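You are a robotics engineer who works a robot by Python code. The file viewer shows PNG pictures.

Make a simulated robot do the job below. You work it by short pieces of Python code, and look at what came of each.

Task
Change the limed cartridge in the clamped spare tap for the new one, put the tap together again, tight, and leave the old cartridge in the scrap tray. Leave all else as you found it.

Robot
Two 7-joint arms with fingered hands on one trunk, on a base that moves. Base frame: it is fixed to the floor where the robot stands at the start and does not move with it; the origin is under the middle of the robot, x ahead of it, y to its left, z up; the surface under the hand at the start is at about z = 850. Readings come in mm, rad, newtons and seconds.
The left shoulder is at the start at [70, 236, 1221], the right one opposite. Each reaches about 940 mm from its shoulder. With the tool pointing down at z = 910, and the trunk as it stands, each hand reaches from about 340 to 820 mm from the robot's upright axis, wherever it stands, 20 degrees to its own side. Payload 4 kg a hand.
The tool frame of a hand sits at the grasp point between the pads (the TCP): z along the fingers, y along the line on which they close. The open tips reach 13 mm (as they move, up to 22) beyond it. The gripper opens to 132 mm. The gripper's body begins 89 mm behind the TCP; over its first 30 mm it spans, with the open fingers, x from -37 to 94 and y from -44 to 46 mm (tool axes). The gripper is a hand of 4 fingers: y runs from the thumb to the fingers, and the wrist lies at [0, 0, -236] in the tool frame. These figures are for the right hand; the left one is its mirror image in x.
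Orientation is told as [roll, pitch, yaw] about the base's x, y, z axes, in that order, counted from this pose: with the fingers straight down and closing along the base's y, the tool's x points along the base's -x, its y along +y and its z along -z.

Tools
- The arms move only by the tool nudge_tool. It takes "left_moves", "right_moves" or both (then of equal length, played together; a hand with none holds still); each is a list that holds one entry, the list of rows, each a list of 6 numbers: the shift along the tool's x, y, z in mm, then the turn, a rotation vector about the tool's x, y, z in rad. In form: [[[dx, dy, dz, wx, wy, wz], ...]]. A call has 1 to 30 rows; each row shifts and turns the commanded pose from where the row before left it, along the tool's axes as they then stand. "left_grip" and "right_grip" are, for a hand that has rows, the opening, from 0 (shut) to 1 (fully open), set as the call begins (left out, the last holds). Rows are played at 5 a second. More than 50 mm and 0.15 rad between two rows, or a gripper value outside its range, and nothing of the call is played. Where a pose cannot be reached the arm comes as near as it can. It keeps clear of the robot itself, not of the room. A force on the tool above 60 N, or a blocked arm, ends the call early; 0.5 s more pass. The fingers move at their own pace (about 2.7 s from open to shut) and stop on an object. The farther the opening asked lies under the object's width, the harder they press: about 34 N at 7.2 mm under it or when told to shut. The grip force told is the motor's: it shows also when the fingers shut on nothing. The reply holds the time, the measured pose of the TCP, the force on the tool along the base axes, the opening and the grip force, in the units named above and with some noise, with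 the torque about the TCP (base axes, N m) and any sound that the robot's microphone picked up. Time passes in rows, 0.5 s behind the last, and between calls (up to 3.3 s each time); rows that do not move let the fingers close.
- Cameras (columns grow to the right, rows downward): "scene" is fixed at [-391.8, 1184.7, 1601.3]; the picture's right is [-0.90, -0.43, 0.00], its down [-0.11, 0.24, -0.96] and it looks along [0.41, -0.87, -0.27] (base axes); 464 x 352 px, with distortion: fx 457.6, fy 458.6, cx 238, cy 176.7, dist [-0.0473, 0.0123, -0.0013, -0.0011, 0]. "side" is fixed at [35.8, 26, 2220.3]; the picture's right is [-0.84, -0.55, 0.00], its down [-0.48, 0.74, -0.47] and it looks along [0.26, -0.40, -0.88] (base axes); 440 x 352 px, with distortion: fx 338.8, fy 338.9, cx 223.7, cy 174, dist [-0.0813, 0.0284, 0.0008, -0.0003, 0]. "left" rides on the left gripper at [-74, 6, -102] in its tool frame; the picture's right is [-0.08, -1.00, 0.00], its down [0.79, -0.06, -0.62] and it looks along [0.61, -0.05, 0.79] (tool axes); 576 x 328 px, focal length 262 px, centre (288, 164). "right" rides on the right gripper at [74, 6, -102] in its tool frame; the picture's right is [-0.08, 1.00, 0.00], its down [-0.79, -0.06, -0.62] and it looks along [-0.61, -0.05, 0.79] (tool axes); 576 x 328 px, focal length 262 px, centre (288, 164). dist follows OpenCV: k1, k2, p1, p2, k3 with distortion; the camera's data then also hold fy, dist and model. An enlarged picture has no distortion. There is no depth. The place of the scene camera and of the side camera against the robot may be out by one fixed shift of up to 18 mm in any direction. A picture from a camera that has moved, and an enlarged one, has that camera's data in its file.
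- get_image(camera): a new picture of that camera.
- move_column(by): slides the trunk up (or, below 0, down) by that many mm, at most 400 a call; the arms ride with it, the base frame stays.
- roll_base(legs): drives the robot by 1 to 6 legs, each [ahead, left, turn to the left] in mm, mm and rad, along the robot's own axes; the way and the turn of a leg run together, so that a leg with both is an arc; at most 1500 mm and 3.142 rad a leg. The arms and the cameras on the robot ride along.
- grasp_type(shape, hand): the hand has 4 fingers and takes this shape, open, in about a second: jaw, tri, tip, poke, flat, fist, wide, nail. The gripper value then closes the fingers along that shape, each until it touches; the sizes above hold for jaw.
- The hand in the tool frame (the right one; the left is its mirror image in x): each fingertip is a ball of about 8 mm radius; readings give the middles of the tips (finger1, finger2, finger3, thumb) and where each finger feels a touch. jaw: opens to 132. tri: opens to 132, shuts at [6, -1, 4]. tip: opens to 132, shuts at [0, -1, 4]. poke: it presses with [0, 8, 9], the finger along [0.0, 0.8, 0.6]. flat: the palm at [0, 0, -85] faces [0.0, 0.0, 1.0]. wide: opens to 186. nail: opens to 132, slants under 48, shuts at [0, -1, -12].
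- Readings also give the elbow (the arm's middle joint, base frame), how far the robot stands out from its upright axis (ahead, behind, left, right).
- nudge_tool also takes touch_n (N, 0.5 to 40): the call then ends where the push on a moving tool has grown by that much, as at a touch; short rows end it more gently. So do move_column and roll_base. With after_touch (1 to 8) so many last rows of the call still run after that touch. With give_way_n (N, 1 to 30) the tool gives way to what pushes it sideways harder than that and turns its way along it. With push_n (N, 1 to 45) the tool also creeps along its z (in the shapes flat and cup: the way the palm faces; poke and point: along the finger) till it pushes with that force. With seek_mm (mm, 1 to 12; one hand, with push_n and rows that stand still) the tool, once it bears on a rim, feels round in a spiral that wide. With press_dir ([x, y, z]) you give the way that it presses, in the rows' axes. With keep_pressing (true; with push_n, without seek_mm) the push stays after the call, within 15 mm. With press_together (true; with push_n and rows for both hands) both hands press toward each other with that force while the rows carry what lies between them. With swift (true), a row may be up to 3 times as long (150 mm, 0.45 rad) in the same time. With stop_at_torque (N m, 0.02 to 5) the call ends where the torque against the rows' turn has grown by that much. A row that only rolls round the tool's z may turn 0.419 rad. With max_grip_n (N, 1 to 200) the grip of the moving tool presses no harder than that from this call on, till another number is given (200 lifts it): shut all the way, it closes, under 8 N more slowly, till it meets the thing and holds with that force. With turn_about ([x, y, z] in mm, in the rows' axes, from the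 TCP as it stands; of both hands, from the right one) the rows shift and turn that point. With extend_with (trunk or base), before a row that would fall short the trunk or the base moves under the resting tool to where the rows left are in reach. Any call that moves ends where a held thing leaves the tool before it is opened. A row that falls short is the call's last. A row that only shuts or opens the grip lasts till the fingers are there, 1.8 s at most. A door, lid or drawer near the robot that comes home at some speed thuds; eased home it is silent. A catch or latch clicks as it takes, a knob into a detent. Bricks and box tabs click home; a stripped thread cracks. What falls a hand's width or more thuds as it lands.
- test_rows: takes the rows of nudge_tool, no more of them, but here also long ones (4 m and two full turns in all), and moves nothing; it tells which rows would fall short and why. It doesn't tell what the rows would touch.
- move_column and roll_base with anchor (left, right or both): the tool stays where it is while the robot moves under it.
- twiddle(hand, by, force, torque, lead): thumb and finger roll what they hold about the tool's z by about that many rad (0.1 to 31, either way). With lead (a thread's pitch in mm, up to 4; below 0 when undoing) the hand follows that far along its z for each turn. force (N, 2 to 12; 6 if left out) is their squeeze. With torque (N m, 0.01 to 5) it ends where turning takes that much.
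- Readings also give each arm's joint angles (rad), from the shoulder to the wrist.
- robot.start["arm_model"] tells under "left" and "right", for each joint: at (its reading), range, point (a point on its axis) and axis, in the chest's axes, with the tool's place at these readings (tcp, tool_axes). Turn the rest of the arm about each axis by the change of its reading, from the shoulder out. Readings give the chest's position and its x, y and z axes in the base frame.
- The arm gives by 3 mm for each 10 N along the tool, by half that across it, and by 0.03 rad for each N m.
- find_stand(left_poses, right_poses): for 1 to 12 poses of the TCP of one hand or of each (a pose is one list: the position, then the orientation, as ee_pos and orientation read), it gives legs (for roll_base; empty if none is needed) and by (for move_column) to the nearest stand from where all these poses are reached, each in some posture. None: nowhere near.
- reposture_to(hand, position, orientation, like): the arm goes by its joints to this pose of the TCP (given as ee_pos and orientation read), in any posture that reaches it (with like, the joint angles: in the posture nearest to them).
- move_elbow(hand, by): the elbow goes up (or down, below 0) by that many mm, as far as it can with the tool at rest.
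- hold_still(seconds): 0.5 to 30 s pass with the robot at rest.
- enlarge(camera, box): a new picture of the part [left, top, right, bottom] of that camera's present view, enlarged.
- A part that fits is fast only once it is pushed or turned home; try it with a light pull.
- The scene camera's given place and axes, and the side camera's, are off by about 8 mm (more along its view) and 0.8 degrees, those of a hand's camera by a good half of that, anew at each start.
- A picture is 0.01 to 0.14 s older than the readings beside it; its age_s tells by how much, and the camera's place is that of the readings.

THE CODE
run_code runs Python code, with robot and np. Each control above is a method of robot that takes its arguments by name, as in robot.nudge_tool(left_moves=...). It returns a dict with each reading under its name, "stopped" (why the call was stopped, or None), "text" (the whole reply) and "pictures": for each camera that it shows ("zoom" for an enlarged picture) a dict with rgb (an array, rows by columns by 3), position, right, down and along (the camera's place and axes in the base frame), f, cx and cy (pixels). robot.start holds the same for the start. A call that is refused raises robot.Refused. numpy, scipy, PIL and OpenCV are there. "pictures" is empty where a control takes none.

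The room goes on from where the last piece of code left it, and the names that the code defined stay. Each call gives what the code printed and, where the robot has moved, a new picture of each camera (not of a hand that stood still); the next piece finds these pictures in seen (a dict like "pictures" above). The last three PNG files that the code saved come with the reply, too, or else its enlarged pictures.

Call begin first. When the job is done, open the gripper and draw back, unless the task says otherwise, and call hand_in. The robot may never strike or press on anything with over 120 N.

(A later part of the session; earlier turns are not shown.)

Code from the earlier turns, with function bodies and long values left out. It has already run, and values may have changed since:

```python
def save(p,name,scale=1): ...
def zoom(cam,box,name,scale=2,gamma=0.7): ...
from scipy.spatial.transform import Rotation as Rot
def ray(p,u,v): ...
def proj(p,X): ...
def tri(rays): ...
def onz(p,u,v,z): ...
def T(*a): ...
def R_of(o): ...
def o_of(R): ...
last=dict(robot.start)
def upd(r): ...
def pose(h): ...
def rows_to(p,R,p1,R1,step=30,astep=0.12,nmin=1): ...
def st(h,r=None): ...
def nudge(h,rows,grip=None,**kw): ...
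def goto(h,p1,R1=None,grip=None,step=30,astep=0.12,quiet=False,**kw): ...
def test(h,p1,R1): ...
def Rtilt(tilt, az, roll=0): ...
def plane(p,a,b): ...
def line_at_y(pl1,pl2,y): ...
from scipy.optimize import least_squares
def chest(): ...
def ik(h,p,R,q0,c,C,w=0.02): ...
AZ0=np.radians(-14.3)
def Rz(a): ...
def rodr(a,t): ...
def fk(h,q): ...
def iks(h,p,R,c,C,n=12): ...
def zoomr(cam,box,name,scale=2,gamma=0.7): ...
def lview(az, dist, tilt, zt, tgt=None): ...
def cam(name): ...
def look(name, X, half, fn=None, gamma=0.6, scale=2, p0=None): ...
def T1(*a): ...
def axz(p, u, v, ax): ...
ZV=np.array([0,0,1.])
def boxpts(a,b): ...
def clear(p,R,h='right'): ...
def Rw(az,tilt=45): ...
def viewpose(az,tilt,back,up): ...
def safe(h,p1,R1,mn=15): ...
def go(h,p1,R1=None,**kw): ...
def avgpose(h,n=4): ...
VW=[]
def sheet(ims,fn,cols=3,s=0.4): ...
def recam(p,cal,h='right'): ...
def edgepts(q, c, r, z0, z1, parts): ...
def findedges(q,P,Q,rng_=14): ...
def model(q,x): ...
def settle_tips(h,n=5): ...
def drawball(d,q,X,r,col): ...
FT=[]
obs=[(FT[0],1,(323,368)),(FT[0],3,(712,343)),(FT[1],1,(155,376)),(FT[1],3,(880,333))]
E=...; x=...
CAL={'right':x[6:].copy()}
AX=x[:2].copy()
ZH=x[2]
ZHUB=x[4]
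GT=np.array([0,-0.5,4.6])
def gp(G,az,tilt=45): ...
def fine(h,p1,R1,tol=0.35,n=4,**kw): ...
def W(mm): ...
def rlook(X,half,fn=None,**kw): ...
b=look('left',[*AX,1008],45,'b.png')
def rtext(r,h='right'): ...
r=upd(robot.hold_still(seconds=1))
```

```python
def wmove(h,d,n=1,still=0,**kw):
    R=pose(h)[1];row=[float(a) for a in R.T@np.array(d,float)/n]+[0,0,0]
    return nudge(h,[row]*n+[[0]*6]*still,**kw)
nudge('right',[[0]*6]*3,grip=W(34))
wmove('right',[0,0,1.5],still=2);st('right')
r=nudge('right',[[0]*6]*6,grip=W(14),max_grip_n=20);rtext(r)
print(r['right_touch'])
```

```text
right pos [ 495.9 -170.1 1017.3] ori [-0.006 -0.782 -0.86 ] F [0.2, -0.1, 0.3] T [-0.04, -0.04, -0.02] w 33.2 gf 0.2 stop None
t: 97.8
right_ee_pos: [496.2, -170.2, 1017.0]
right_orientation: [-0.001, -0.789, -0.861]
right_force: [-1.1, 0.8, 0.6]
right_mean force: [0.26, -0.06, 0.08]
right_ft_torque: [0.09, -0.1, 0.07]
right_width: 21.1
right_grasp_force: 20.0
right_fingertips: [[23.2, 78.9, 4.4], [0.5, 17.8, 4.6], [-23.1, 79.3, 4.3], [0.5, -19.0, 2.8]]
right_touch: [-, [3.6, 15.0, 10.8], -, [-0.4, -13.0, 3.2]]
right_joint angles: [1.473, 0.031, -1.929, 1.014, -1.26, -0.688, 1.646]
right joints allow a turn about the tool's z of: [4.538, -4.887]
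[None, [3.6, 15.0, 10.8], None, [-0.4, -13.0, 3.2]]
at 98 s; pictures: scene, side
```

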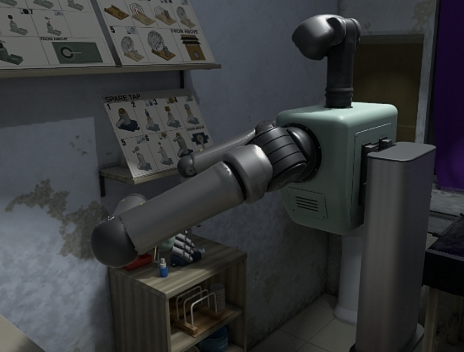

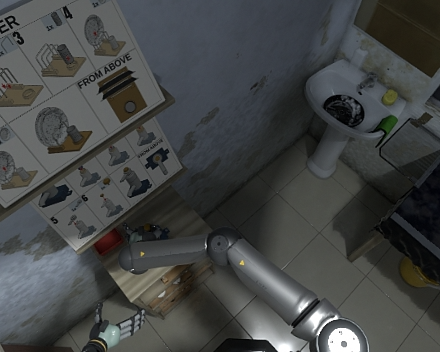

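```python
nudge('right',[[0]*6]*3,grip=W(36))
wmove('right',[0,0,15],n=2,still=1)
P0,Ra=avgpose('right');print(P0,o_of(Ra))
for d in [[0,0,1]]*4+[[0,0,-1]]*5+[[1,0,0]]*3+[[-1,0,0]]*4+[[0,1,0]]*3+[[0,-1,0]]*4:
    r=wmove('right',d);P,R=avgpose('right',3);print(d,(P-P0).round(1),Rot.from_matrix(R@Ra.T).as_rotvec(),np.array(last['right_joint angles']),last['chest position'])
```

```text
[ 495.9  -170.3  1033.75] [-0.005 -0.79  -0.859]
[0, 0, 1] [-0.5  1.3 -0. ] [ 0. -0. -0.] [ 1.496  0.037 -1.908  1.031 -1.3   -0.684  1.655] [-180.8, 127.7, 1405.1]
[0, 0, 1] [0.1 0.3 0.8] [ 0. -0. -0.] [ 1.497  0.037 -1.906  1.033 -1.302 -0.684  1.656] [-180.8, 127.7, 1405.1]
[0, 0, 1] [ 0.2 -1.1  1.9] [ 0. -0. -0.] [ 1.499  0.038 -1.906  1.035 -1.304 -0.684  1.656] [-180.8, 127.7, 1405.1]
[0, 0, 1] [0.2 0.5 3.9] [ 0. -0. -0.] [ 1.499  0.038 -1.904  1.037 -1.306 -0.684  1.658] [-180.8, 127.7, 1405.1]
[0, 0, -1] [-0.7  0.1  3. ] [ 0. -0. -0.] [ 1.497  0.038 -1.904  1.035 -1.304 -0.684  1.656] [-180.8, 127.7, 1405.1]
[0, 0, -1] [-0.4  0.2  1.9] [ 0. -0. -0.] [ 1.497  0.038 -1.906  1.033 -1.302 -0.686  1.656] [-180.8, 127.7, 1405.1]
[0, 0, -1] [-0.2  0.6  0.5] [ 0. -0. -0.] [ 1.496  0.038 -1.906  1.033 -1.3   -0.686  1.655] [-180.8, 127.7, 1405.1]
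[0, 0, -1] [-0.6 -0.4 -0.2] [ 0. -0. -0.] [ 1.494  0.038 -1.908  1.031 -1.299 -0.686  1.655] [-180.8, 127.7, 1405.1]
[0, 0, -1] [-0.4 -0.  -1.2] [ 0. -0. -0.] [ 1.492  0.037 -1.908  1.03  -1.295 -0.688  1.653] [-180.8, 127.7, 1405.1]
[1, 0, 0] [ 0.2  1.6 -1.2] [ 0. -0. -0.] [ 1.491  0.035 -1.908  1.025 -1.293 -0.686  1.649] [-180.8, 127.7, 1405.1]
[1, 0, 0] [ 0.7  0.2 -2.2] [ 0. -0. -0.] [ 1.491  0.031 -1.908  1.016 -1.29  -0.684  1.644] [-180.8, 127.7, 1405.1]
[1, 0, 0] [ 2.5 -1.3 -1.4] [ 0. -0. -0.] [ 1.491  0.03  -1.909  1.011 -1.288 -0.682  1.641] [-180.8, 127.7, 1405.1]
[-1, 0, 0] [ 2.7 -1.5 -0.8] [ 0. -0. -0.] [ 1.491  0.031 -1.908  1.018 -1.29  -0.684  1.644] [-180.8, 127.7, 1405.1]
[-1, 0, 0] [ 1.2  0.1 -2. ] [ 0. -0. -0.] [ 1.491  0.035 -1.908  1.025 -1.295 -0.688  1.649] [-180.8, 127.7, 1405.1]
[-1, 0, 0] [-0.5  1.2 -1.7] [ 0. -0. -0.] [ 1.491  0.037 -1.906  1.028 -1.295 -0.688  1.651] [-180.8, 127.7, 1405.1]
[-1, 0, 0] [-1.3 -0.6 -1.4] [ 0. -0. -0.] [ 1.491  0.038 -1.906  1.035 -1.3   -0.691  1.658] [-180.8, 127.7, 1405.1]
[0, 1, 0] [-1.3 -0.6 -1.3] [ 0. -0. -0.] [ 1.491  0.038 -1.906  1.035 -1.3   -0.691  1.658] [-180.8, 127.7, 1405.1]
[0, 1, 0] [-2.4  1.3 -1.9] [ 0. -0. -0.] [ 1.491  0.037 -1.904  1.033 -1.302 -0.691  1.66 ] [-180.8, 127.7, 1405.1]
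[0, 1, 0] [-2.1  2.3 -1. ] [ 0. -0. -0.] [ 1.489  0.031 -1.904  1.03  -1.302 -0.691  1.658] [-180.8, 127.7, 1405.1]
[0, -1, 0] [-0.5  2.1 -1.2] [ 0. -0. -0.] [ 1.489  0.033 -1.904  1.028 -1.3   -0.691  1.656] [-180.8, 127.7, 1405.1]
[0, -1, 0] [-2.8  0.2 -1.5] [ 0. -0. -0.] [ 1.491  0.037 -1.904  1.035 -1.302 -0.693  1.66 ] [-180.8, 127.7, 1405.1]
[0, -1, 0] [-1.8 -0.4 -1.8] [ 0. -0. -0.] [ 1.491  0.04  -1.904  1.035 -1.3   -0.691  1.656] [-180.8, 127.7, 1405.1]
[0, -1, 0] [-1.1 -0.3 -1. ] [ 0. -0. -0.] [ 1.491  0.04  -1.904  1.035 -1.299 -0.691  1.653] [-180.8, 127.7, 1405.1]
at 149 s; pictures: scene, right, side
```

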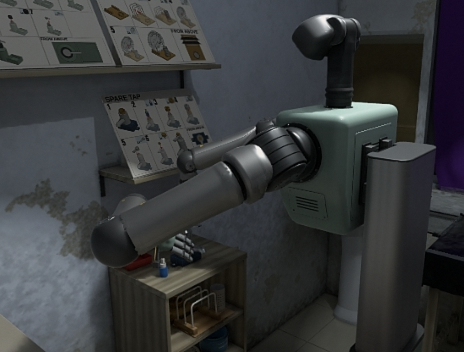

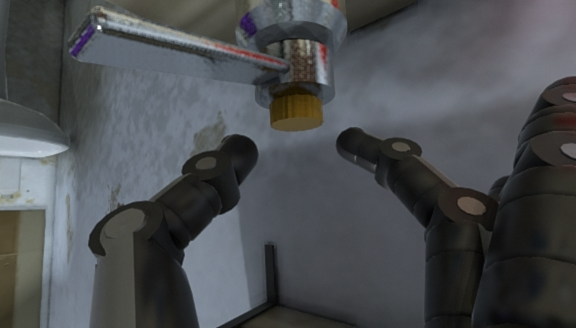

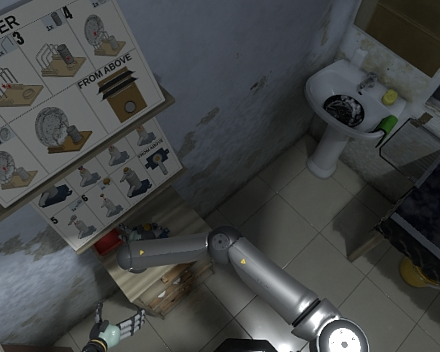

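```python
for i in range(4):
    r=upd(robot.hold_still(seconds=0.5));p=cam('right');print(r['right_ee_pos'],r['right_orientation'],p['position'],p['along'])
print()
for i in range(4):
    r=nudge('right',[[0]*6]);p=cam('right');print(r['right_ee_pos'],r['right_orientation'],p['position'],p['along'])
print()
for i in range(8):
    r=nudge('right',[[0,0,-1,0,0,0],[0,0,1,0,0,0]]);p=cam('right');print(r['right_ee_pos'],r['right_orientation'],p['position'],p['along'],r['right_joint angles'])
a=look('right',[*AX,1008],35,'a.png')
```

```text
[494.8, -170.6, 1032.8] [-0.005, -0.79, -0.859] [ 418.6  -72.7 1051.4] [ 0.608 -0.785 -0.116]
[494.8, -170.6, 1032.8] [-0.005, -0.79, -0.859] [ 418.6  -72.7 1051.4] [ 0.608 -0.785 -0.116]
[494.8, -170.6, 1032.8] [-0.005, -0.79, -0.859] [ 418.6  -72.7 1051.4] [ 0.608 -0.785 -0.116]
[494.8, -170.6, 1032.8] [-0.005, -0.79, -0.859] [ 418.6  -72.7 1051.4] [ 0.608 -0.785 -0.116]

[494.8, -170.6, 1032.8] [-0.005, -0.79, -0.859] [ 418.6  -72.7 1051.4] [ 0.608 -0.785 -0.116]
[494.8, -170.6, 1032.8] [-0.005, -0.79, -0.859] [ 418.6  -72.7 1051.4] [ 0.608 -0.785 -0.116]
[494.8, -170.6, 1032.8] [-0.005, -0.79, -0.859] [ 418.6  -72.7 1051.4] [ 0.608 -0.785 -0.116]
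[494.8, -170.6, 1032.8] [-0.005, -0.79, -0.859] [ 418.6  -72.7 1051.4] [ 0.608 -0.785 -0.116]

[494.0, -169.6, 1033.5] [-0.004, -0.79, -0.859] [ 418.2  -72.6 1051.4] [ 0.608 -0.785 -0.117] [1.492, 0.042, -1.902, 1.04, -1.302, -0.693, 1.658]
[494.0, -169.5, 1033.4] [-0.005, -0.79, -0.859] [ 418.1  -72.5 1051.2] [ 0.608 -0.785 -0.117] [1.491, 0.042, -1.902, 1.04, -1.302, -0.693, 1.658]
[494.0, -169.4, 1033.3] [-0.005, -0.79, -0.859] [ 418.2  -72.5 1051.2] [ 0.608 -0.785 -0.117] [1.491, 0.042, -1.902, 1.04, -1.302, -0.693, 1.658]
[494.0, -169.5, 1033.4] [-0.005, -0.79, -0.859] [ 418.2  -72.5 1051.2] [ 0.608 -0.785 -0.117] [1.491, 0.042, -1.902, 1.04, -1.302, -0.693, 1.658]
[496.2, -172.0, 1032.7] [-0.005, -0.79, -0.859] [ 418.1  -73.  1052.4] [ 0.608 -0.786 -0.116] [1.491, 0.044, -1.902, 1.038, -1.3, -0.693, 1.655]
[496.2, -171.8, 1032.8] [-0.005, -0.79, -0.859] [ 418.1  -72.8 1052.5] [ 0.608 -0.786 -0.115] [1.491, 0.042, -1.902, 1.038, -1.3, -0.693, 1.655]
[496.2, -171.6, 1033.0] [-0.005, -0.79, -0.859] [ 418.   -72.7 1052.6] [ 0.608 -0.785 -0.115] [1.491, 0.042, -1.902, 1.038, -1.3, -0.693, 1.655]
[493.9, -170.9, 1032.5] [-0.005, -0.79, -0.859] [ 417.7  -72.  1052.2] [ 0.608 -0.786 -0.116] [1.491, 0.04, -1.901, 1.035, -1.3, -0.693, 1.653]
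at 157 s; pictures: scene, side, a.png
```

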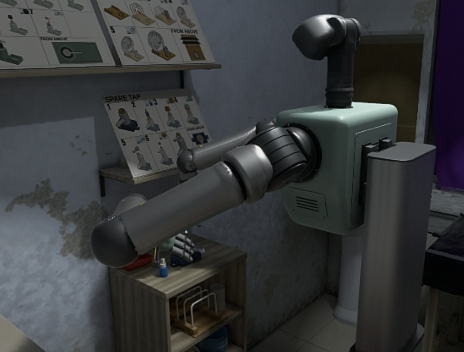

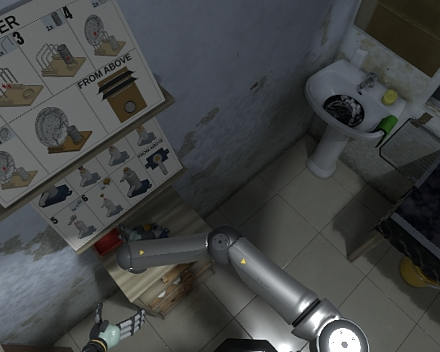

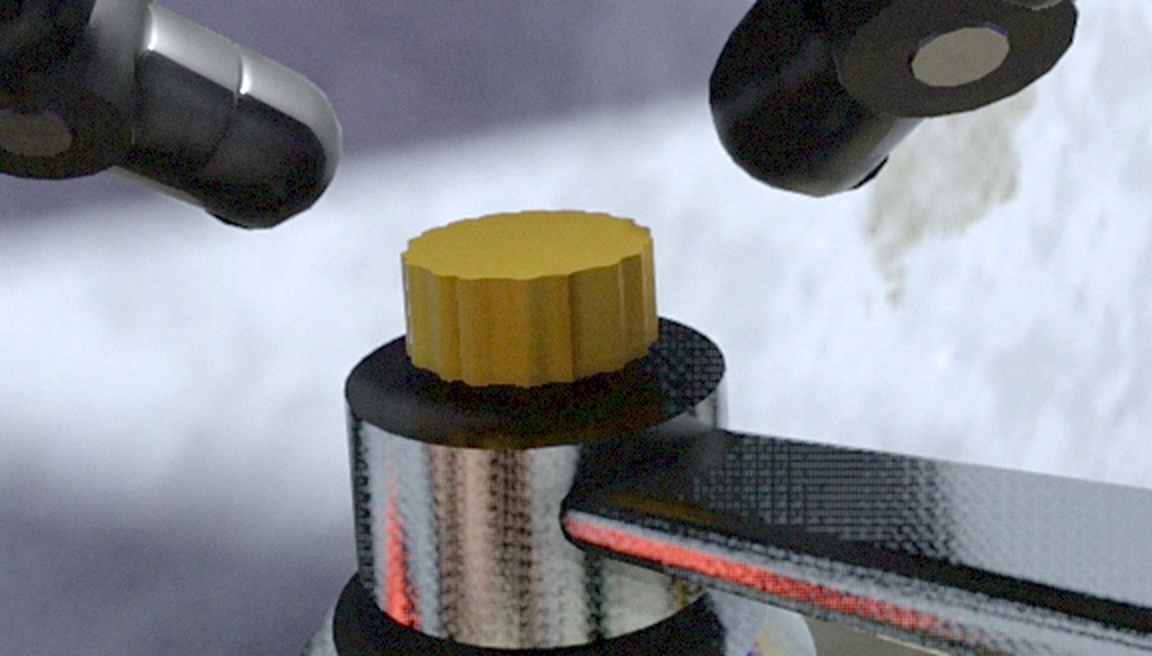

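```python
CMD={}
def meas(h): return np.array(last[h+'_ee_pos'],float),R_of(last[h+'_orientation'])
def resync(h): 
    p,R=meas(h);CMD[h]=dict(p=p,R=R,vp=0.5,vr=1e-5,lm=p.copy(),lo=R.copy())
for h in('left','right'):resync(h)
def pose(h): return CMD[h]['p'].copy(),CMD[h]['R'].copy()
def fuse(h):
    c=CMD[h];p,R=meas(h)
    F=np.linalg.norm(last.get(h+'_force'));Tq=np.linalg.norm(last[h+'_ft_torque'])
    if F>3 or Tq>0.2:return
    if np.linalg.norm(p-c['p'])>4:c['vp']+=4
    if np.linalg.norm(p-c['lm'])>0.5:
        k=c['vp']/(c['vp']+0.5);c['p']=c['p']+k*(p-c['p']);c['vp']*=1-k;c['lm']=p
    if Rot.from_matrix(R@c['lo'].T).magnitude()>0.002:
        k=c['vr']/(c['vr']+1e-5);c['R']=Rot.from_rotvec(k*Rot.from_matrix(R@c['R'].T).as_rotvec()).as_matrix()@c['R'];c['vr']*=1-k;c['lo']=R
def nudge(h,rows,grip=None,nofuse=False,**kw):
    a={h+'_moves':[[[float(x) for x in r] for r in rows]]}
    if grip is not None: a[h+'_grip']=float(grip)
    a.update(kw);r=upd(robot.nudge_tool(**a));c=CMD[h]
    if r['stopped'] or 'out of reach' in r['text'] or any(k in kw for k in('push_n','give_way_n','seek_mm','turn_about')): resync(h)
    else:
        d=0
        for row in rows:
            c['p']=c['p']+c['R']@np.array(row[:3],float);c['R']=c['R']@Rot.from_rotvec(row[3:]).as_matrix();d+=np.linalg.norm(row[:3])+200*np.linalg.norm(row[3:])
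        c['vp']+=0.01*(d>0)+(0.002*d)**2;c['vr']+=(1e-5*d)**2+1e-8
        if not nofuse:fuse(h)
    return r
def avgpose(h,n=0): return pose(h)
def st(h,r=None):
    G=pose(h)[0]+pose(h)[1]@GT
    print(h,'G',G.round(1),'meas-cmd',(meas(h)[0]-pose(h)[0]).round(1),'ori',np.array(last[h+'_orientation']),'F',last[h+'_force'],'T',last[h+'_ft_torque'],'w',last[h+'_width'],'gf',last[h+'_grasp_force'],'touch',last.get(h+'_touch'),'stop',last.get('stopped'))
_upd=upd
def upd(r):
    for k in [k for k in last if k.endswith(('_touch','_mean force'))]: last.pop(k)
    _upd(r)
    for l in r['text'].split('\n'):
        if any(w in l.lower() for w in('sound','click','thud','crack','heard','microphone')): print('SOUND:',l)
    return r
def swing(h,c,da,dz=0,astep=0.08,still=0,**kw):
    # turn the tool about the upright axis through c by da (rad), rising dz
    p,R=pose(h);n=int(np.ceil(abs(da)/astep));c=np.array([c[0],c[1],0.]);rows=[];Q=Rz(da/n)
    for i in range(n):
        p1=c+Q@(p-c)+ZV*dz/n;R1=Q@R
        rows.append(list(R.T@(p1-p))+list(Rot.from_matrix(R.T@R1).as_rotvec()));p,R=p1,R1
    assert clear(p,R,h)[0]>12,clear(p,R,h)
    return nudge(h,rows+[[0]*6]*still,**kw)
def azof(h='right'):
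    z=pose(h)[1][:,2];return np.degrees(np.arctan2(z[1],z[0])-AZ0)
for az in(-10,-20,-30,-40): go('right',*gp([*AX,1030],az))
go('right',*gp([*AX,1015.3],-40),step=8)
go('right',*gp([*AX,1015.3],-40))
r=nudge('right',[[0]*6]*6,grip=W(14),max_grip_n=20);st('right');print(r['right_fingertips'])
a=rlook([*AX,1008],35,'a.png')
```

```text
right G [ 497.2 -173.6 1030.1] meas-cmd [-0.1 -0.1  0.1] ori [-0.003 -0.786 -0.423] F [-0.1, 0.6, -0.2] T [-0.03, 0.0, -0.01] w 35.3 gf 0.1 touch None stop None
right G [ 497.3 -173.4 1030.1] meas-cmd [-0.   0.1  0.2] ori [ 0.01  -0.781 -0.604] F [0.1, 0.6, 0.3] T [-0.04, -0.01, -0.04] w 35.3 gf 0.1 touch None stop None
right G [ 497.3 -173.5 1030. ] meas-cmd [-0.3  0.2  0.3] ori [ 0.001 -0.783 -0.773] F [-0.5, -0.2, 0.2] T [-0.03, 0.03, -0.01] w 35.3 gf 0.1 touch None stop None
right G [ 497.3 -173.3 1030.1] meas-cmd [0.  0.4 0.3] ori [-0.002 -0.776 -0.948] F [0.9, -0.7, 0.2] T [-0.01, 0.01, 0.0] w 35.3 gf 0.0 touch None stop None
right G [ 497.5 -173.5 1015.3] meas-cmd [ 0.4 -0.   0. ] ori [-0.004 -0.789 -0.946] F [0.3, 0.4, 0.6] T [0.01, 0.01, -0.02] w 35.3 gf 0.0 touch None stop None
right G [ 497.4 -173.6 1015.4] meas-cmd [ 0.2 -0.2  0.4] ori [-0.004 -0.789 -0.946] F [-0.8, 0.6, -0.3] T [0.02, -0.02, 0.0] w 35.3 gf 0.1 touch None stop None
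right G [ 497.5 -173.6 1015.3] meas-cmd [ 0.5 -0.1 -0.5] ori [-0.002 -0.789 -0.946] F [1.4, -2.1, 0.8] T [-0.01, -0.03, -0.02] w 21.3 gf 20.0 touch [None, [0.1, 11.7, 5.1], None, [0.3, -11.4, 3.2]] stop None
[[23.6, 83.7, 2.1], [-0.3, 17.7, 4.8], [-22.2, 84.2, 2.5], [0.4, -18.8, 3.1]]
at 164 s; pictures: scene, right, side, a.png
```

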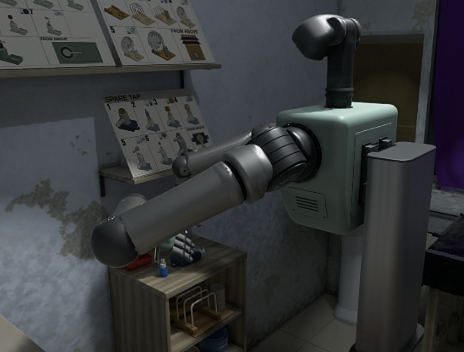

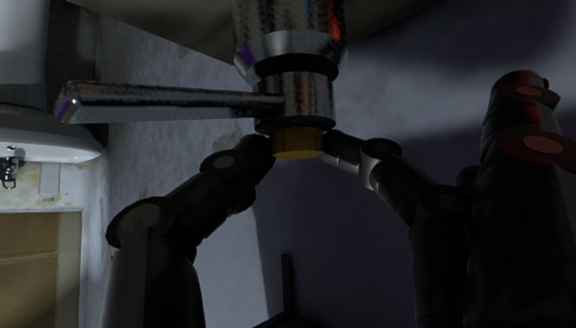

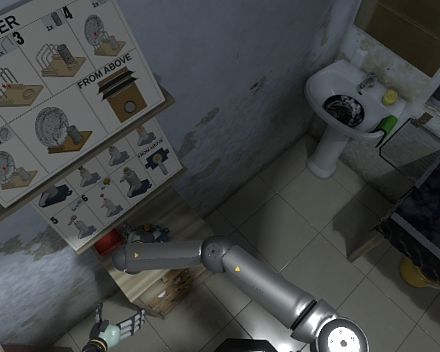

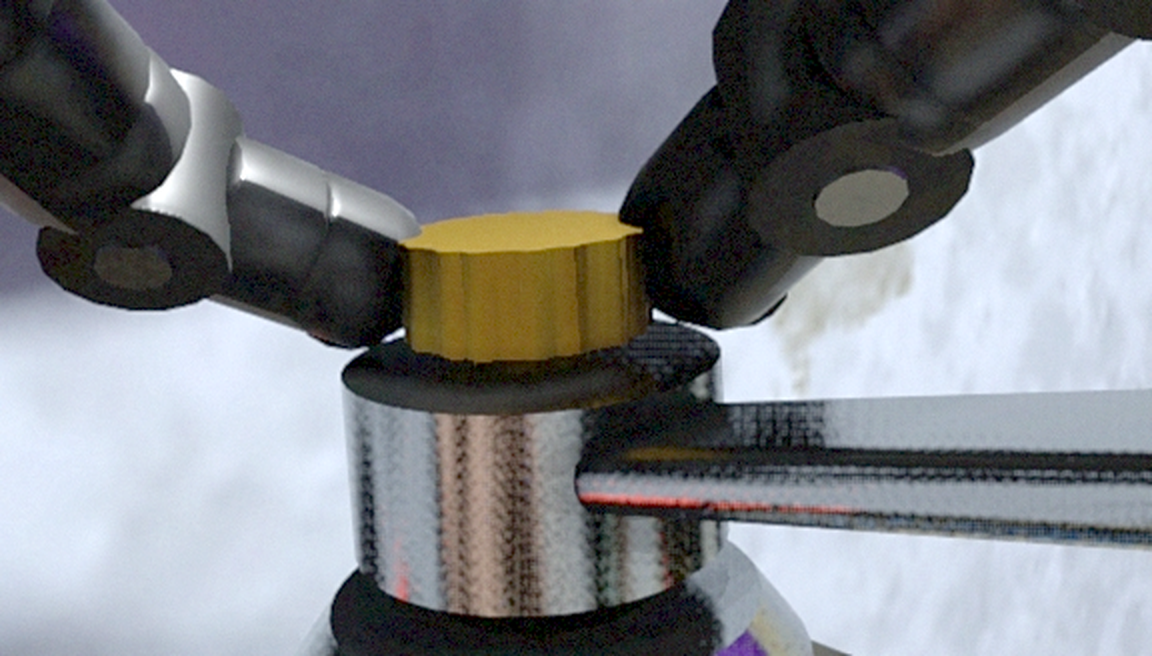

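```python
ims=[a['im']]
for i in range(8):
    r=swing('right',AX,np.radians(3 if i<5 else 8),astep=0.03,nofuse=True);print(round(azof(),1),r['right_force'],r['right_ft_torque'],r['right_width'],r.get('right_touch'),r['right_fingertips'][1],r['right_fingertips'][3],r['stopped'])
    if r['stopped'] or abs(r['right_ft_torque'][2])>0.9:break
    if i in(4,7):ims.append(rlook([*AX,1008],35)['im'])
sheet(ims,'a.png',3,0.45)
```

```text
-37.0 [1.8, -2.8, 1.2] [-0.01, -0.03, -0.1] 21.3 [None, [1.5, 12.7, 5.2], None, [0.5, -12.6, 2.6]] [-0.3, 17.7, 4.8] [0.4, -18.8, 3.1] None
-34.0 [1.0, -2.9, 0.7] [0.0, -0.04, -0.12] 21.5 [None, [1.0, 12.6, 4.9], None, [-0.1, -11.7, 2.9]] [-0.3, 17.7, 4.8] [0.4, -18.8, 3.1] None
-31.0 [2.5, -3.4, 0.0] [0.01, -0.05, -0.05] 21.5 [None, [-0.1, 13.2, 4.7], None, [0.0, -12.1, 2.3]] [-0.3, 17.7, 4.8] [0.4, -18.8, 3.1] None
-28.0 [0.9, -3.0, 2.4] [0.02, -0.05, -0.09] 21.5 [None, [0.7, 12.8, 5.6], None, [0.6, -12.4, 3.7]] [-0.3, 17.7, 4.8] [0.4, -18.8, 3.1] None
-25.0 [3.1, -2.4, 0.9] [0.02, -0.05, -0.1] 21.5 [None, [0.0, 13.0, 4.8], None, [0.3, -11.3, 2.7]] [-0.3, 17.7, 4.8] [0.4, -18.8, 3.1] None
-17.0 [2.7, -2.2, 0.8] [0.06, -0.06, -0.07] 21.5 [None, [-0.2, 12.7, 4.4], None, [0.2, -11.4, 3.3]] [-0.3, 17.7, 4.8] [0.4, -18.8, 3.1] None
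-9.0 [2.7, -0.7, 0.2] [0.04, -0.03, -0.03] 21.3 [None, [0.1, 13.1, 4.7], None, [-0.2, -11.4, 3.5]] [-0.3, 17.7, 4.8] [0.4, -18.8, 3.1] None
-1.0 [3.5, 0.7, 0.2] [0.04, -0.04, -0.04] 21.3 [None, [-0.5, 12.2, 5.1], None, [-0.2, -11.6, 2.9]] [-0.3, 17.7, 4.8] [0.4, -18.8, 3.1] None
at 172 s; pictures: scene, right, side, a.png
```

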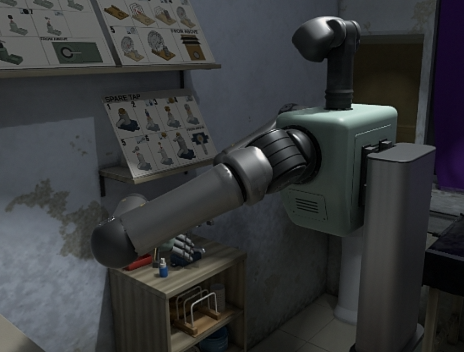

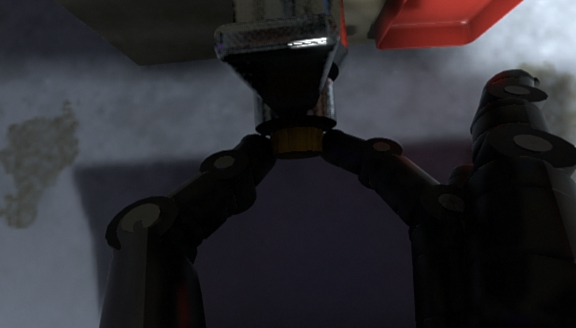

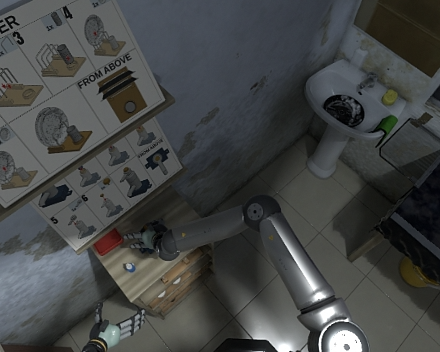

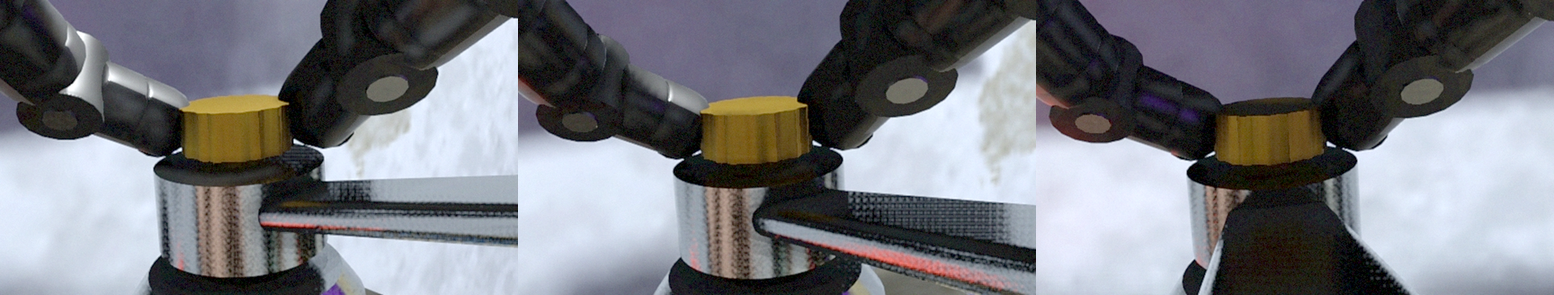

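```python
def fitcyl(q,c,r,z0,z1,parts,rngs=(25,10,5)):
    w=np.array(c)-q['position'][:2];w/=np.linalg.norm(w);lat=np.array([-w[1],w[0]]);y=np.zeros(2)
    m=lambda y:edgepts(q,np.array(c)+lat*y[0],r,z0+y[1],z1+y[1],parts)
    for rr in rngs:
        e,n,wt=findedges(q,*m(y),rr)
        s=least_squares(lambda y:np.r_[((proj(q,m(y)[0])-e)*n).sum(1)*wt,y*0.01],y,loss='soft_l1',f_scale=1.5);y=s.x
    return y,np.median(np.abs(s.fun))
def headz(zg):
    q=rlook([*AX,1012],30);y,e=fitcyl(q,AX,12.5,zg-6,zg,['side','back']);y2,e2=fitcyl(q,AX,19,ZHUB-9,ZHUB,['side'])
    return zg+y[1],y[0],y2[0],e,q
turned=39
r=swing('right',AX,np.radians(41),dz=0.1,nofuse=True);st('right');turned+=41
zh=ZH;ims=[]
def stroke_undo(zh,pitch=1.0,gf=12,a0=-40,a1=40):
    nudge('right',[[0]*6]*2,grip=W(35))
    swing('right',AX,np.radians(a0-azof()),astep=0.13)
    z,l1,l2,e,q=headz(zh)
    go('right',*gp([*AX,max(1015.3,z-3.5)],a0),quiet=True)
    r=nudge('right',[[0]*6]*4,grip=W(14),max_grip_n=gf);F0=r['right_force'];w0=r['right_width']
    r=swing('right',AX,np.radians(a1-a0),dz=pitch*(a1-a0)/360,nofuse=True)
    print('head z %.2f lat %.2f hub %.2f e %.1f'%(z,l1,l2,e),F0,w0,'end',r['right_force'],r['right_ft_torque'],r['right_width'],r.get('right_touch'),r['stopped'])
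    return z,q,r
for i in range(4):
    zh,q,r=stroke_undo(zh);turned+=80;ims.append(q['im'])
    if r['stopped']:break
print(turned);sheet(ims,'a.png',2,0.55)
```

```text
right G [ 497.4 -173.4 1015.4] meas-cmd [ 0.6  1.2 -0.1] ori [ 0.002 -0.786  0.45 ] F [2.6, 1.7, 1.0] T [0.02, 0.02, -0.04] w 21.2 gf 19.6 touch [None, [0.2, 11.5, 5.6], None, [-0.1, -12.0, 3.2]] stop None
head z 1018.11 lat -0.84 hub -1.24 e 1.0 [1.9, -0.8, 0.2] 22.3 end [1.5, 2.3, 0.4] [0.0, 0.0, -0.02] 21.2 [None, [0.2, 12.4, 4.8], None, [0.0, -11.8, 2.2]] None
head z 1018.21 lat -1.42 hub -1.77 e 0.5 [0.6, -2.1, -0.2] 23.0 end [1.6, 2.1, -0.3] [0.05, 0.02, -0.03] 22.3 [None, [0.5, 13.6, 5.4], None, [0.4, -12.2, 3.2]] None
head z 1018.48 lat -0.62 hub -0.98 e 0.9 [3.8, 0.9, 0.2] 24.3 end [1.2, 2.0, 0.4] [0.0, 0.01, 0.01] 23.6 [None, [0.2, 12.6, 4.6], None, [0.4, -11.9, 2.4]] None
head z 1017.92 lat -1.22 hub -2.00 e 1.5 [0.4, -1.6, 1.0] 22.2 end [1.4, 1.5, 0.3] [0.01, 0.01, -0.01] 21.3 [None, [0.9, 11.7, 5.3], None, [0.0, -13.1, 3.2]] None
400
at 223 s; pictures: scene, right, side, a.png
```

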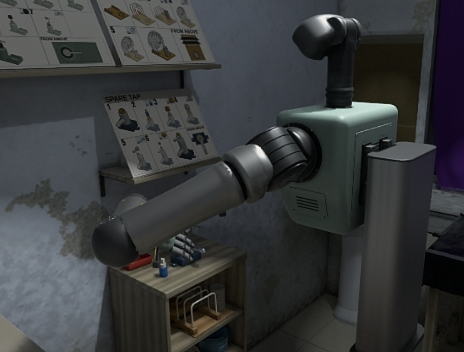

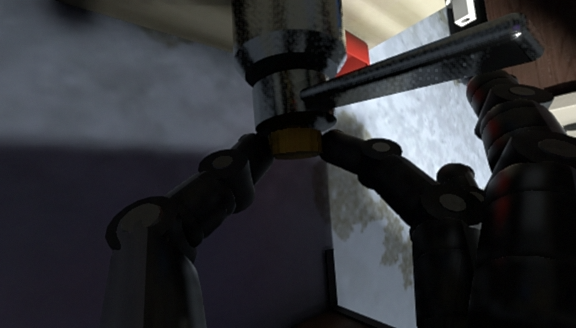

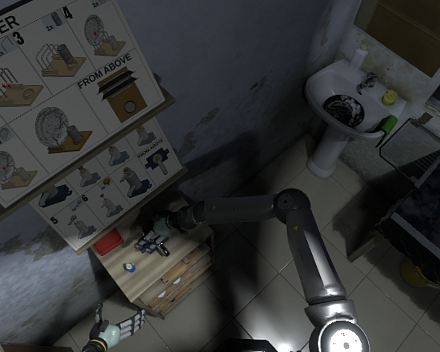

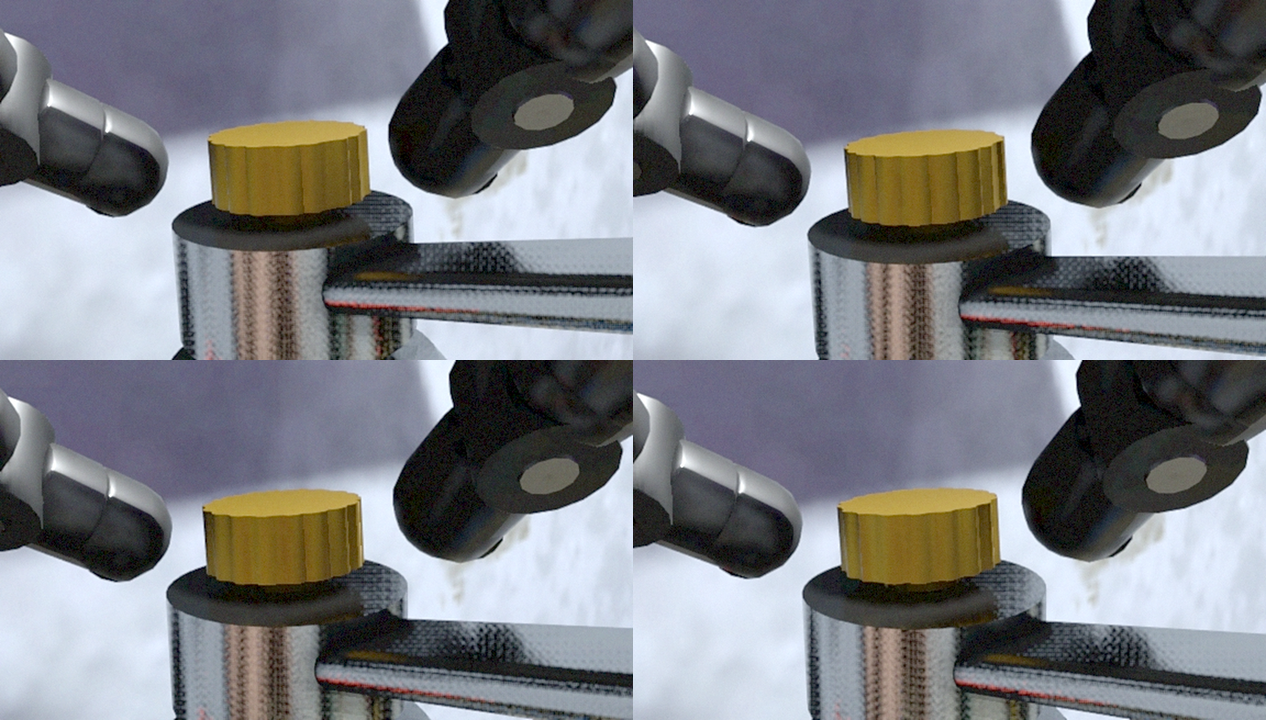

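```python
def meanF(h='right',s=0.8):
    r=upd(robot.hold_still(seconds=s));return np.array(r[h+'_mean force'])
def pulltest(d=1.5):
    F0=meanF();wmove('right',[0,0,d],nofuse=True);F1=meanF();wmove('right',[0,0,-d],nofuse=True);return (F1-F0).round(1)
print(pulltest())
LBOX=None
def lshot():
    return look('left',[*AX,1010],30,gamma=0.7)
ims=[]
def stroke_undo(zh,pitch=1.0,gf=12,a0=-40,a1=40):
    nudge('right',[[0]*6]*2,grip=W(35))
    swing('right',AX,np.radians(a0-azof()),astep=0.13,still=2)
    z,l1,l2,e,q=headz(zh);L=lshot()
    go('right',*gp([*AX,max(1015.3,z-3.5)],a0),quiet=True)
    r=nudge('right',[[0]*6]*5,grip=W(14),max_grip_n=gf);F0=r['right_force'];w0=r['right_width']
    r=swing('right',AX,np.radians(a1-a0),dz=pitch*(a1-a0)/360,nofuse=True)
    pt=pulltest()
    print('head z %.2f lat %.2f hub %.2f e %.1f'%(z,l1,l2,e),F0,w0,'end',r['right_force'],r['right_ft_torque'],r['right_width'],r['stopped'],'pull',pt)
    return z,L,r,pt
for i in range(6):
    zh,q,r,pt=stroke_undo(zh);turned+=80;ims.append(q['im'])
    if r['stopped'] or pt[2]>-0.9:break
print(turned);sheet(ims,'a.png',3,0.45)
```

```text
[ 1.1 -0.2 -1.7]
head z 1018.61 lat 0.14 hub -0.73 e 0.8 [-0.2, -0.2, -0.4] 20.1 end [3.2, 2.0, -0.3] [0.06, -0.01, -0.11] 19.9 None pull [-0.   0.3 -2.2]
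head z 1018.86 lat -1.21 hub -1.92 e 0.5 [-0.6, -1.9, 0.5] 22.4 end [1.2, 0.5, 0.2] [0.03, -0.01, -0.01] 22.3 None pull [-0.3  0.8 -2.1]
head z 1018.66 lat -0.32 hub -1.56 e 0.5 [0.2, -0.3, -0.4] 21.6 end [1.4, 2.9, 1.1] [0.05, -0.05, -0.04] 21.1 None pull [ 0.3 -0.2 -1.4]
head z 1018.00 lat -1.35 hub -1.80 e 0.6 [0.0, -0.5, -0.5] 20.4 end [3.5, 1.0, 0.2] [0.08, -0.01, -0.11] 19.5 None pull [ 0.5  0.3 -1.6]
head z 1016.43 lat -0.19 hub -1.66 e 1.9 [-0.4, -2.2, -0.2] 22.3 end [2.8, 1.3, -0.7] [0.01, 0.01, -0.03] 20.7 None pull [ 1.  -0.3 -1.2]
head z 1016.82 lat -0.24 hub -1.63 e 1.1 [-0.3, -0.8, 0.6] 22.9 end [4.1, 1.7, -0.2] [0.18, -0.04, -0.13] 21.1 None pull [-0.6  0.8 -3.2]
880
at 314 s; pictures: scene, side, a.png
```

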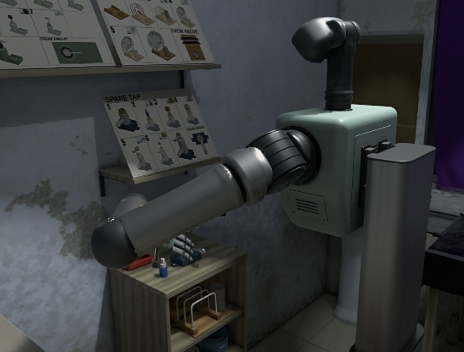

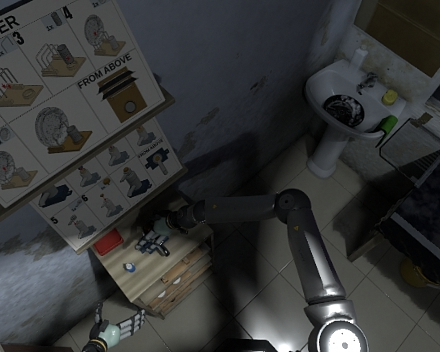

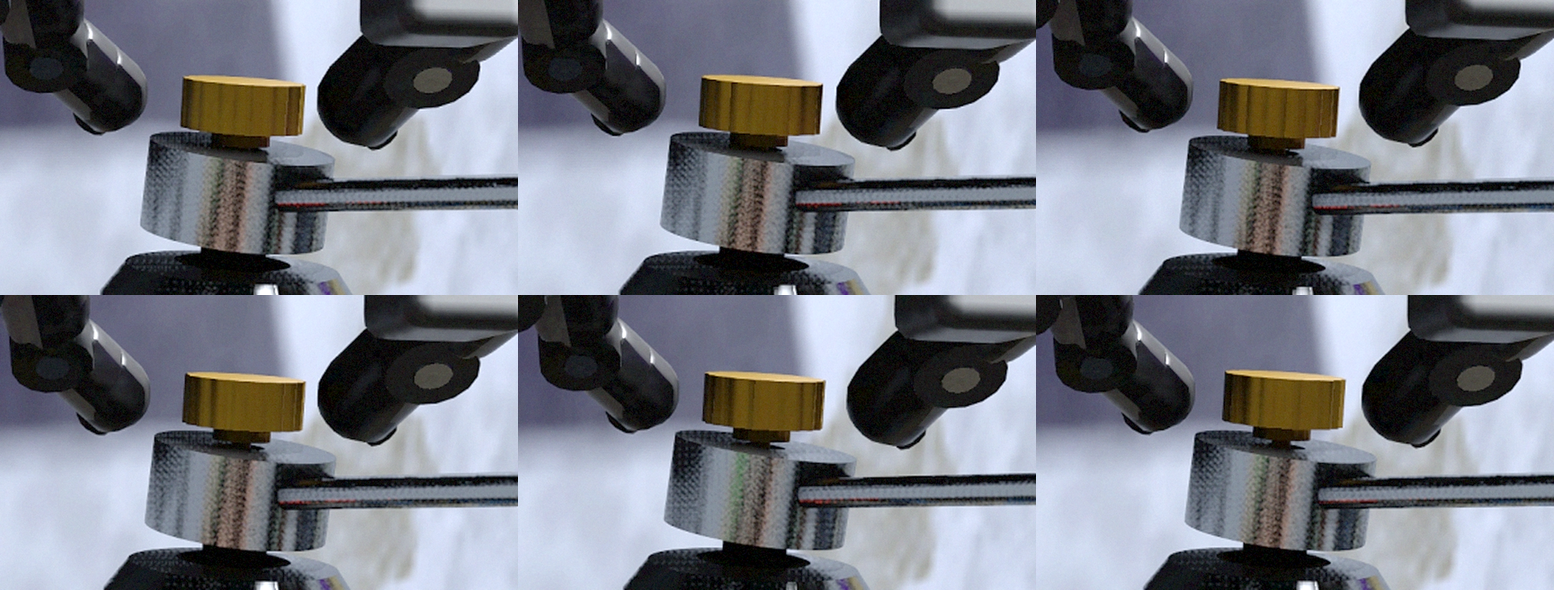

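```python
nudge('right',[[0]*6]*2,grip=W(35))
swing('right',AX,np.radians(-40-azof()),astep=0.13,still=2)
L=look('left',[*AX,1000],32,'a.png',gamma=0.7)
q=rlook([*AX,1003],32,'b.png')
for nm,im in(('start',b),('now',L)):
    y,e=fitcyl(im,AX+[0.5,3],12.5,1015,1021,['side','back'],(40,15,6));y2,e2=fitcyl(im,AX+[0.5,3],27,968,977,['side'],(40,15,6))
    print(nm,y,e,y2,e2)
print(headz(1019.5)[:4])
```

```text
start [ 1.533 -0.957] 1.7499972895461418 [ 1.772 -0.083] 3.999971433970338
now [0.32  0.632] 1.8350151016527878 [0.612 0.016] 5.938225744647518
(np.float64(1018.405289637627), np.float64(0.014399992190233982), np.float64(-1.6907432649859793), np.float64(1.7485140731099187))
at 320 s; pictures: scene, right, side, a.png, b.png
```

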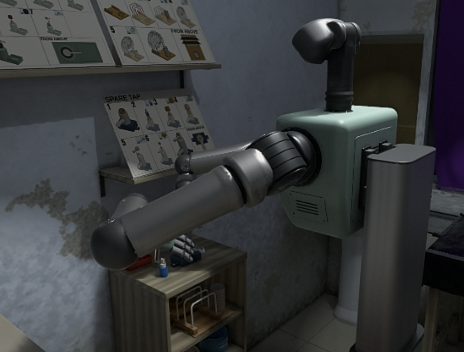

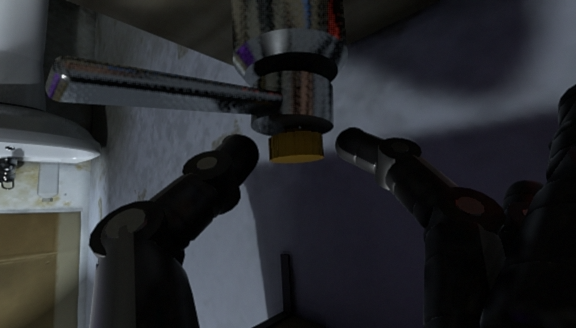

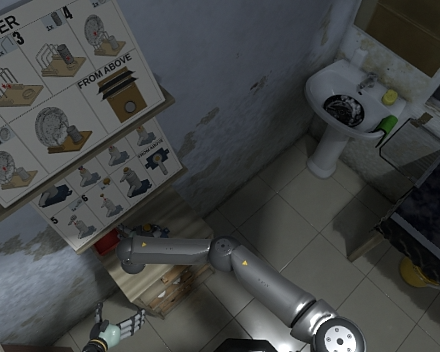

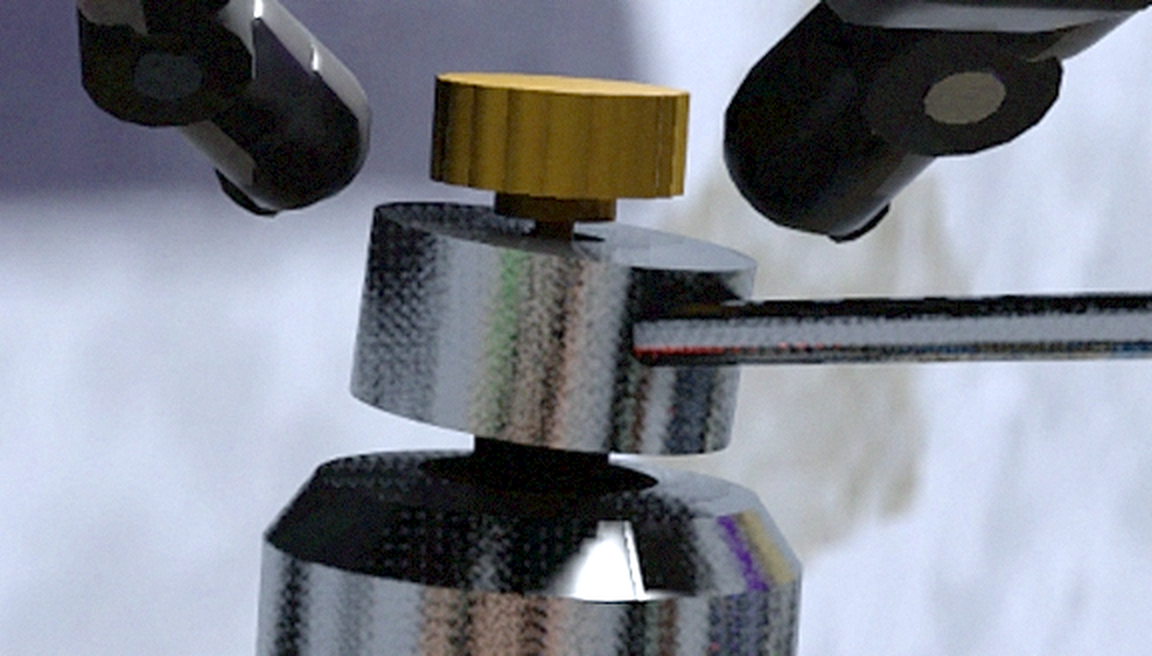

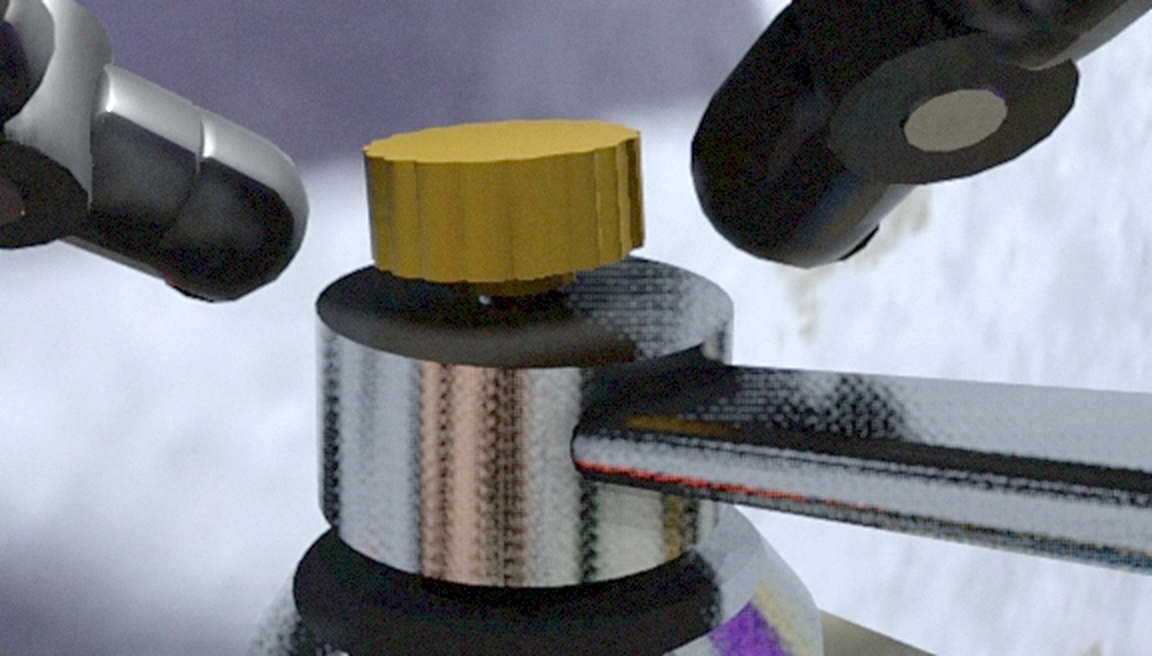

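```python
def stroke_undo(zh,pitch=0.7,gf=12,a0=-42,a1=42,pic=False):
    nudge('right',[[0]*6]*1,grip=W(35))
    if abs(a0-azof())>1:swing('right',AX,np.radians(a0-azof()),astep=0.13,still=1)
    L=look('left',[*AX,1005],28,gamma=0.7) if pic else None
    go('right',*gp([*AX,zh-2.5],a0),quiet=True)
    r=nudge('right',[[0]*6]*4,grip=W(14),max_grip_n=gf);F0=r['right_force'];w0=r['right_width']
    r=swing('right',AX,np.radians(a1-a0),dz=pitch*(a1-a0)/360,astep=0.1,nofuse=True)
    pt=pulltest()
    print(turned,F0,w0,'end',r['right_force'],r['right_ft_torque'],r['right_width'],r['stopped'],'pull',pt)
    return L,r,pt
ims=[]
for i in range(9):
    L,r,pt=stroke_undo(1017.2+0.7*turned/360,pic=(i%3==2));turned+=84
    if L:ims.append(L['im'])
    if r['stopped'] or pt[2]>-0.8:break
print(turned)
if ims:sheet(ims,'a.png',3,0.45)
```

```text
880 [1.7, -1.2, -0.1] 20.9 end [4.4, 1.1, -0.1] [0.02, 0.02, -0.04] 19.4 None pull [-0.2  0.8 -0.9]
964 [1.2, -0.6, -0.8] 20.3 end [3.1, 1.8, 0.6] [0.02, 0.0, -0.01] 19.5 None pull [-0.5  0.4 -3.1]
1048 [0.2, -1.5, -0.5] 22.1 end [3.8, 0.8, -0.7] [-0.01, -0.02, -0.02] 21.3 None pull [-0.2 -0.6 -1.5]
1132 [-0.9, -1.0, 0.1] 20.6 end [1.9, 0.2, 0.6] [-0.02, 0.01, -0.02] 20.1 None pull [ 0.4 -1.1 -2.7]
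1216 [-0.4, -1.1, -0.3] 20.2 end [1.8, 2.2, -0.1] [-0.01, -0.01, -0.01] 20.0 None pull [ 0.5  0.  -2.7]
1300 [-0.8, -2.6, 1.0] 21.7 end [0.3, 1.1, -1.8] [0.04, 0.03, 0.0] 22.0 None pull [-0.8 -1.3 -2.3]
1384 [0.3, -1.1, -0.3] 23.1 end [0.6, 0.4, 0.9] [0.04, 0.04, -0.04] 21.7 None pull [-0.2  0.2 -1.3]
1468 [0.5, 0.2, -1.0] 22.3 end [0.6, 1.6, 1.4] [0.01, -0.01, 0.01] 20.9 None pull [ 0.4  0.2 -0.5]
1552
at 429 s; pictures: scene, right, side, a.png
```

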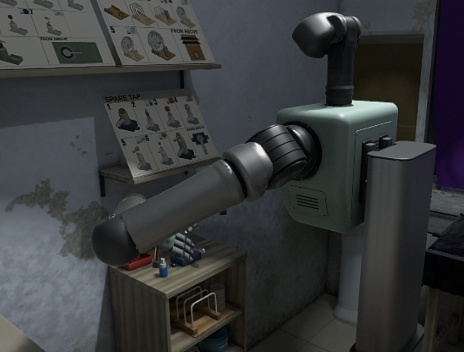

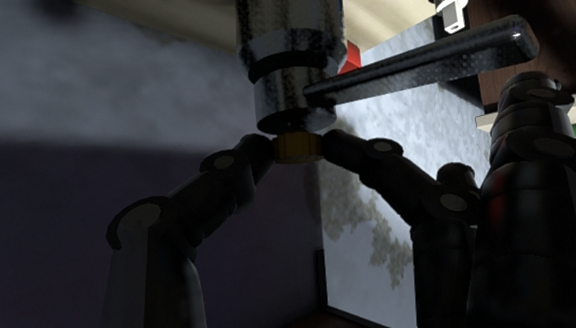

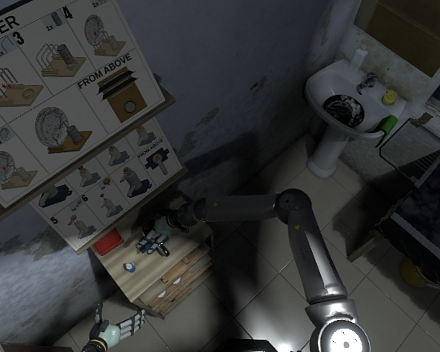

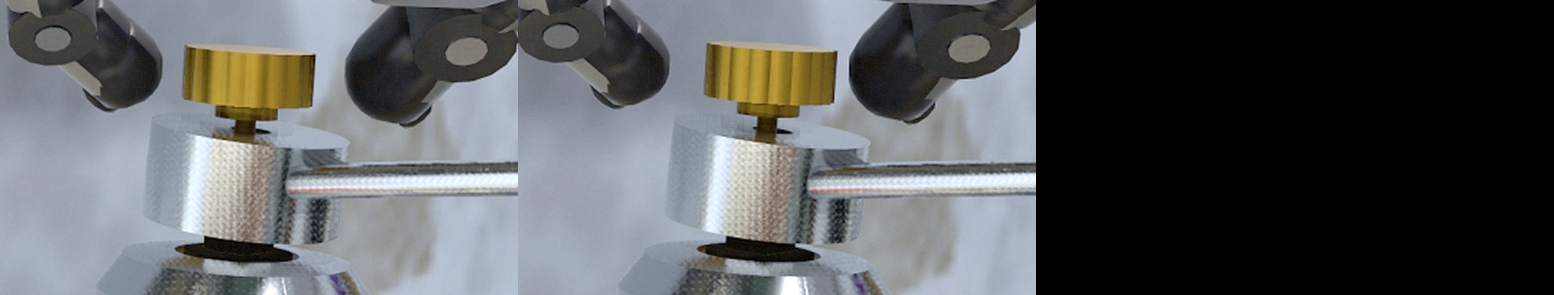

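```python
F0=meanF(s=1.5);q0=rlook([*AX,1010],28)
wmove('right',[0,0,3],n=2,nofuse=True);F1=meanF(s=1.5);q1=rlook([*AX,1010],28);print(F0,F1);st('right')
sheet([q0['im'],q1['im']],'a.png',2,0.6)
```

```text
[1.7  2.16 0.03] [-0.8   1.14 -0.77]
right G [ 497.1 -174.1 1019.7] meas-cmd [ 0.1 -0.9  0.1] ori [ 0.    -0.782  0.482] F [-0.6, 0.3, -1.8] T [0.04, 0.05, -0.01] w 20.9 gf 12.0 touch [None, [0.3, 12.7, 5.5], None, [-1.5, -12.2, 2.9]] stop None
at 434 s; pictures: scene, right, side, a.png
```

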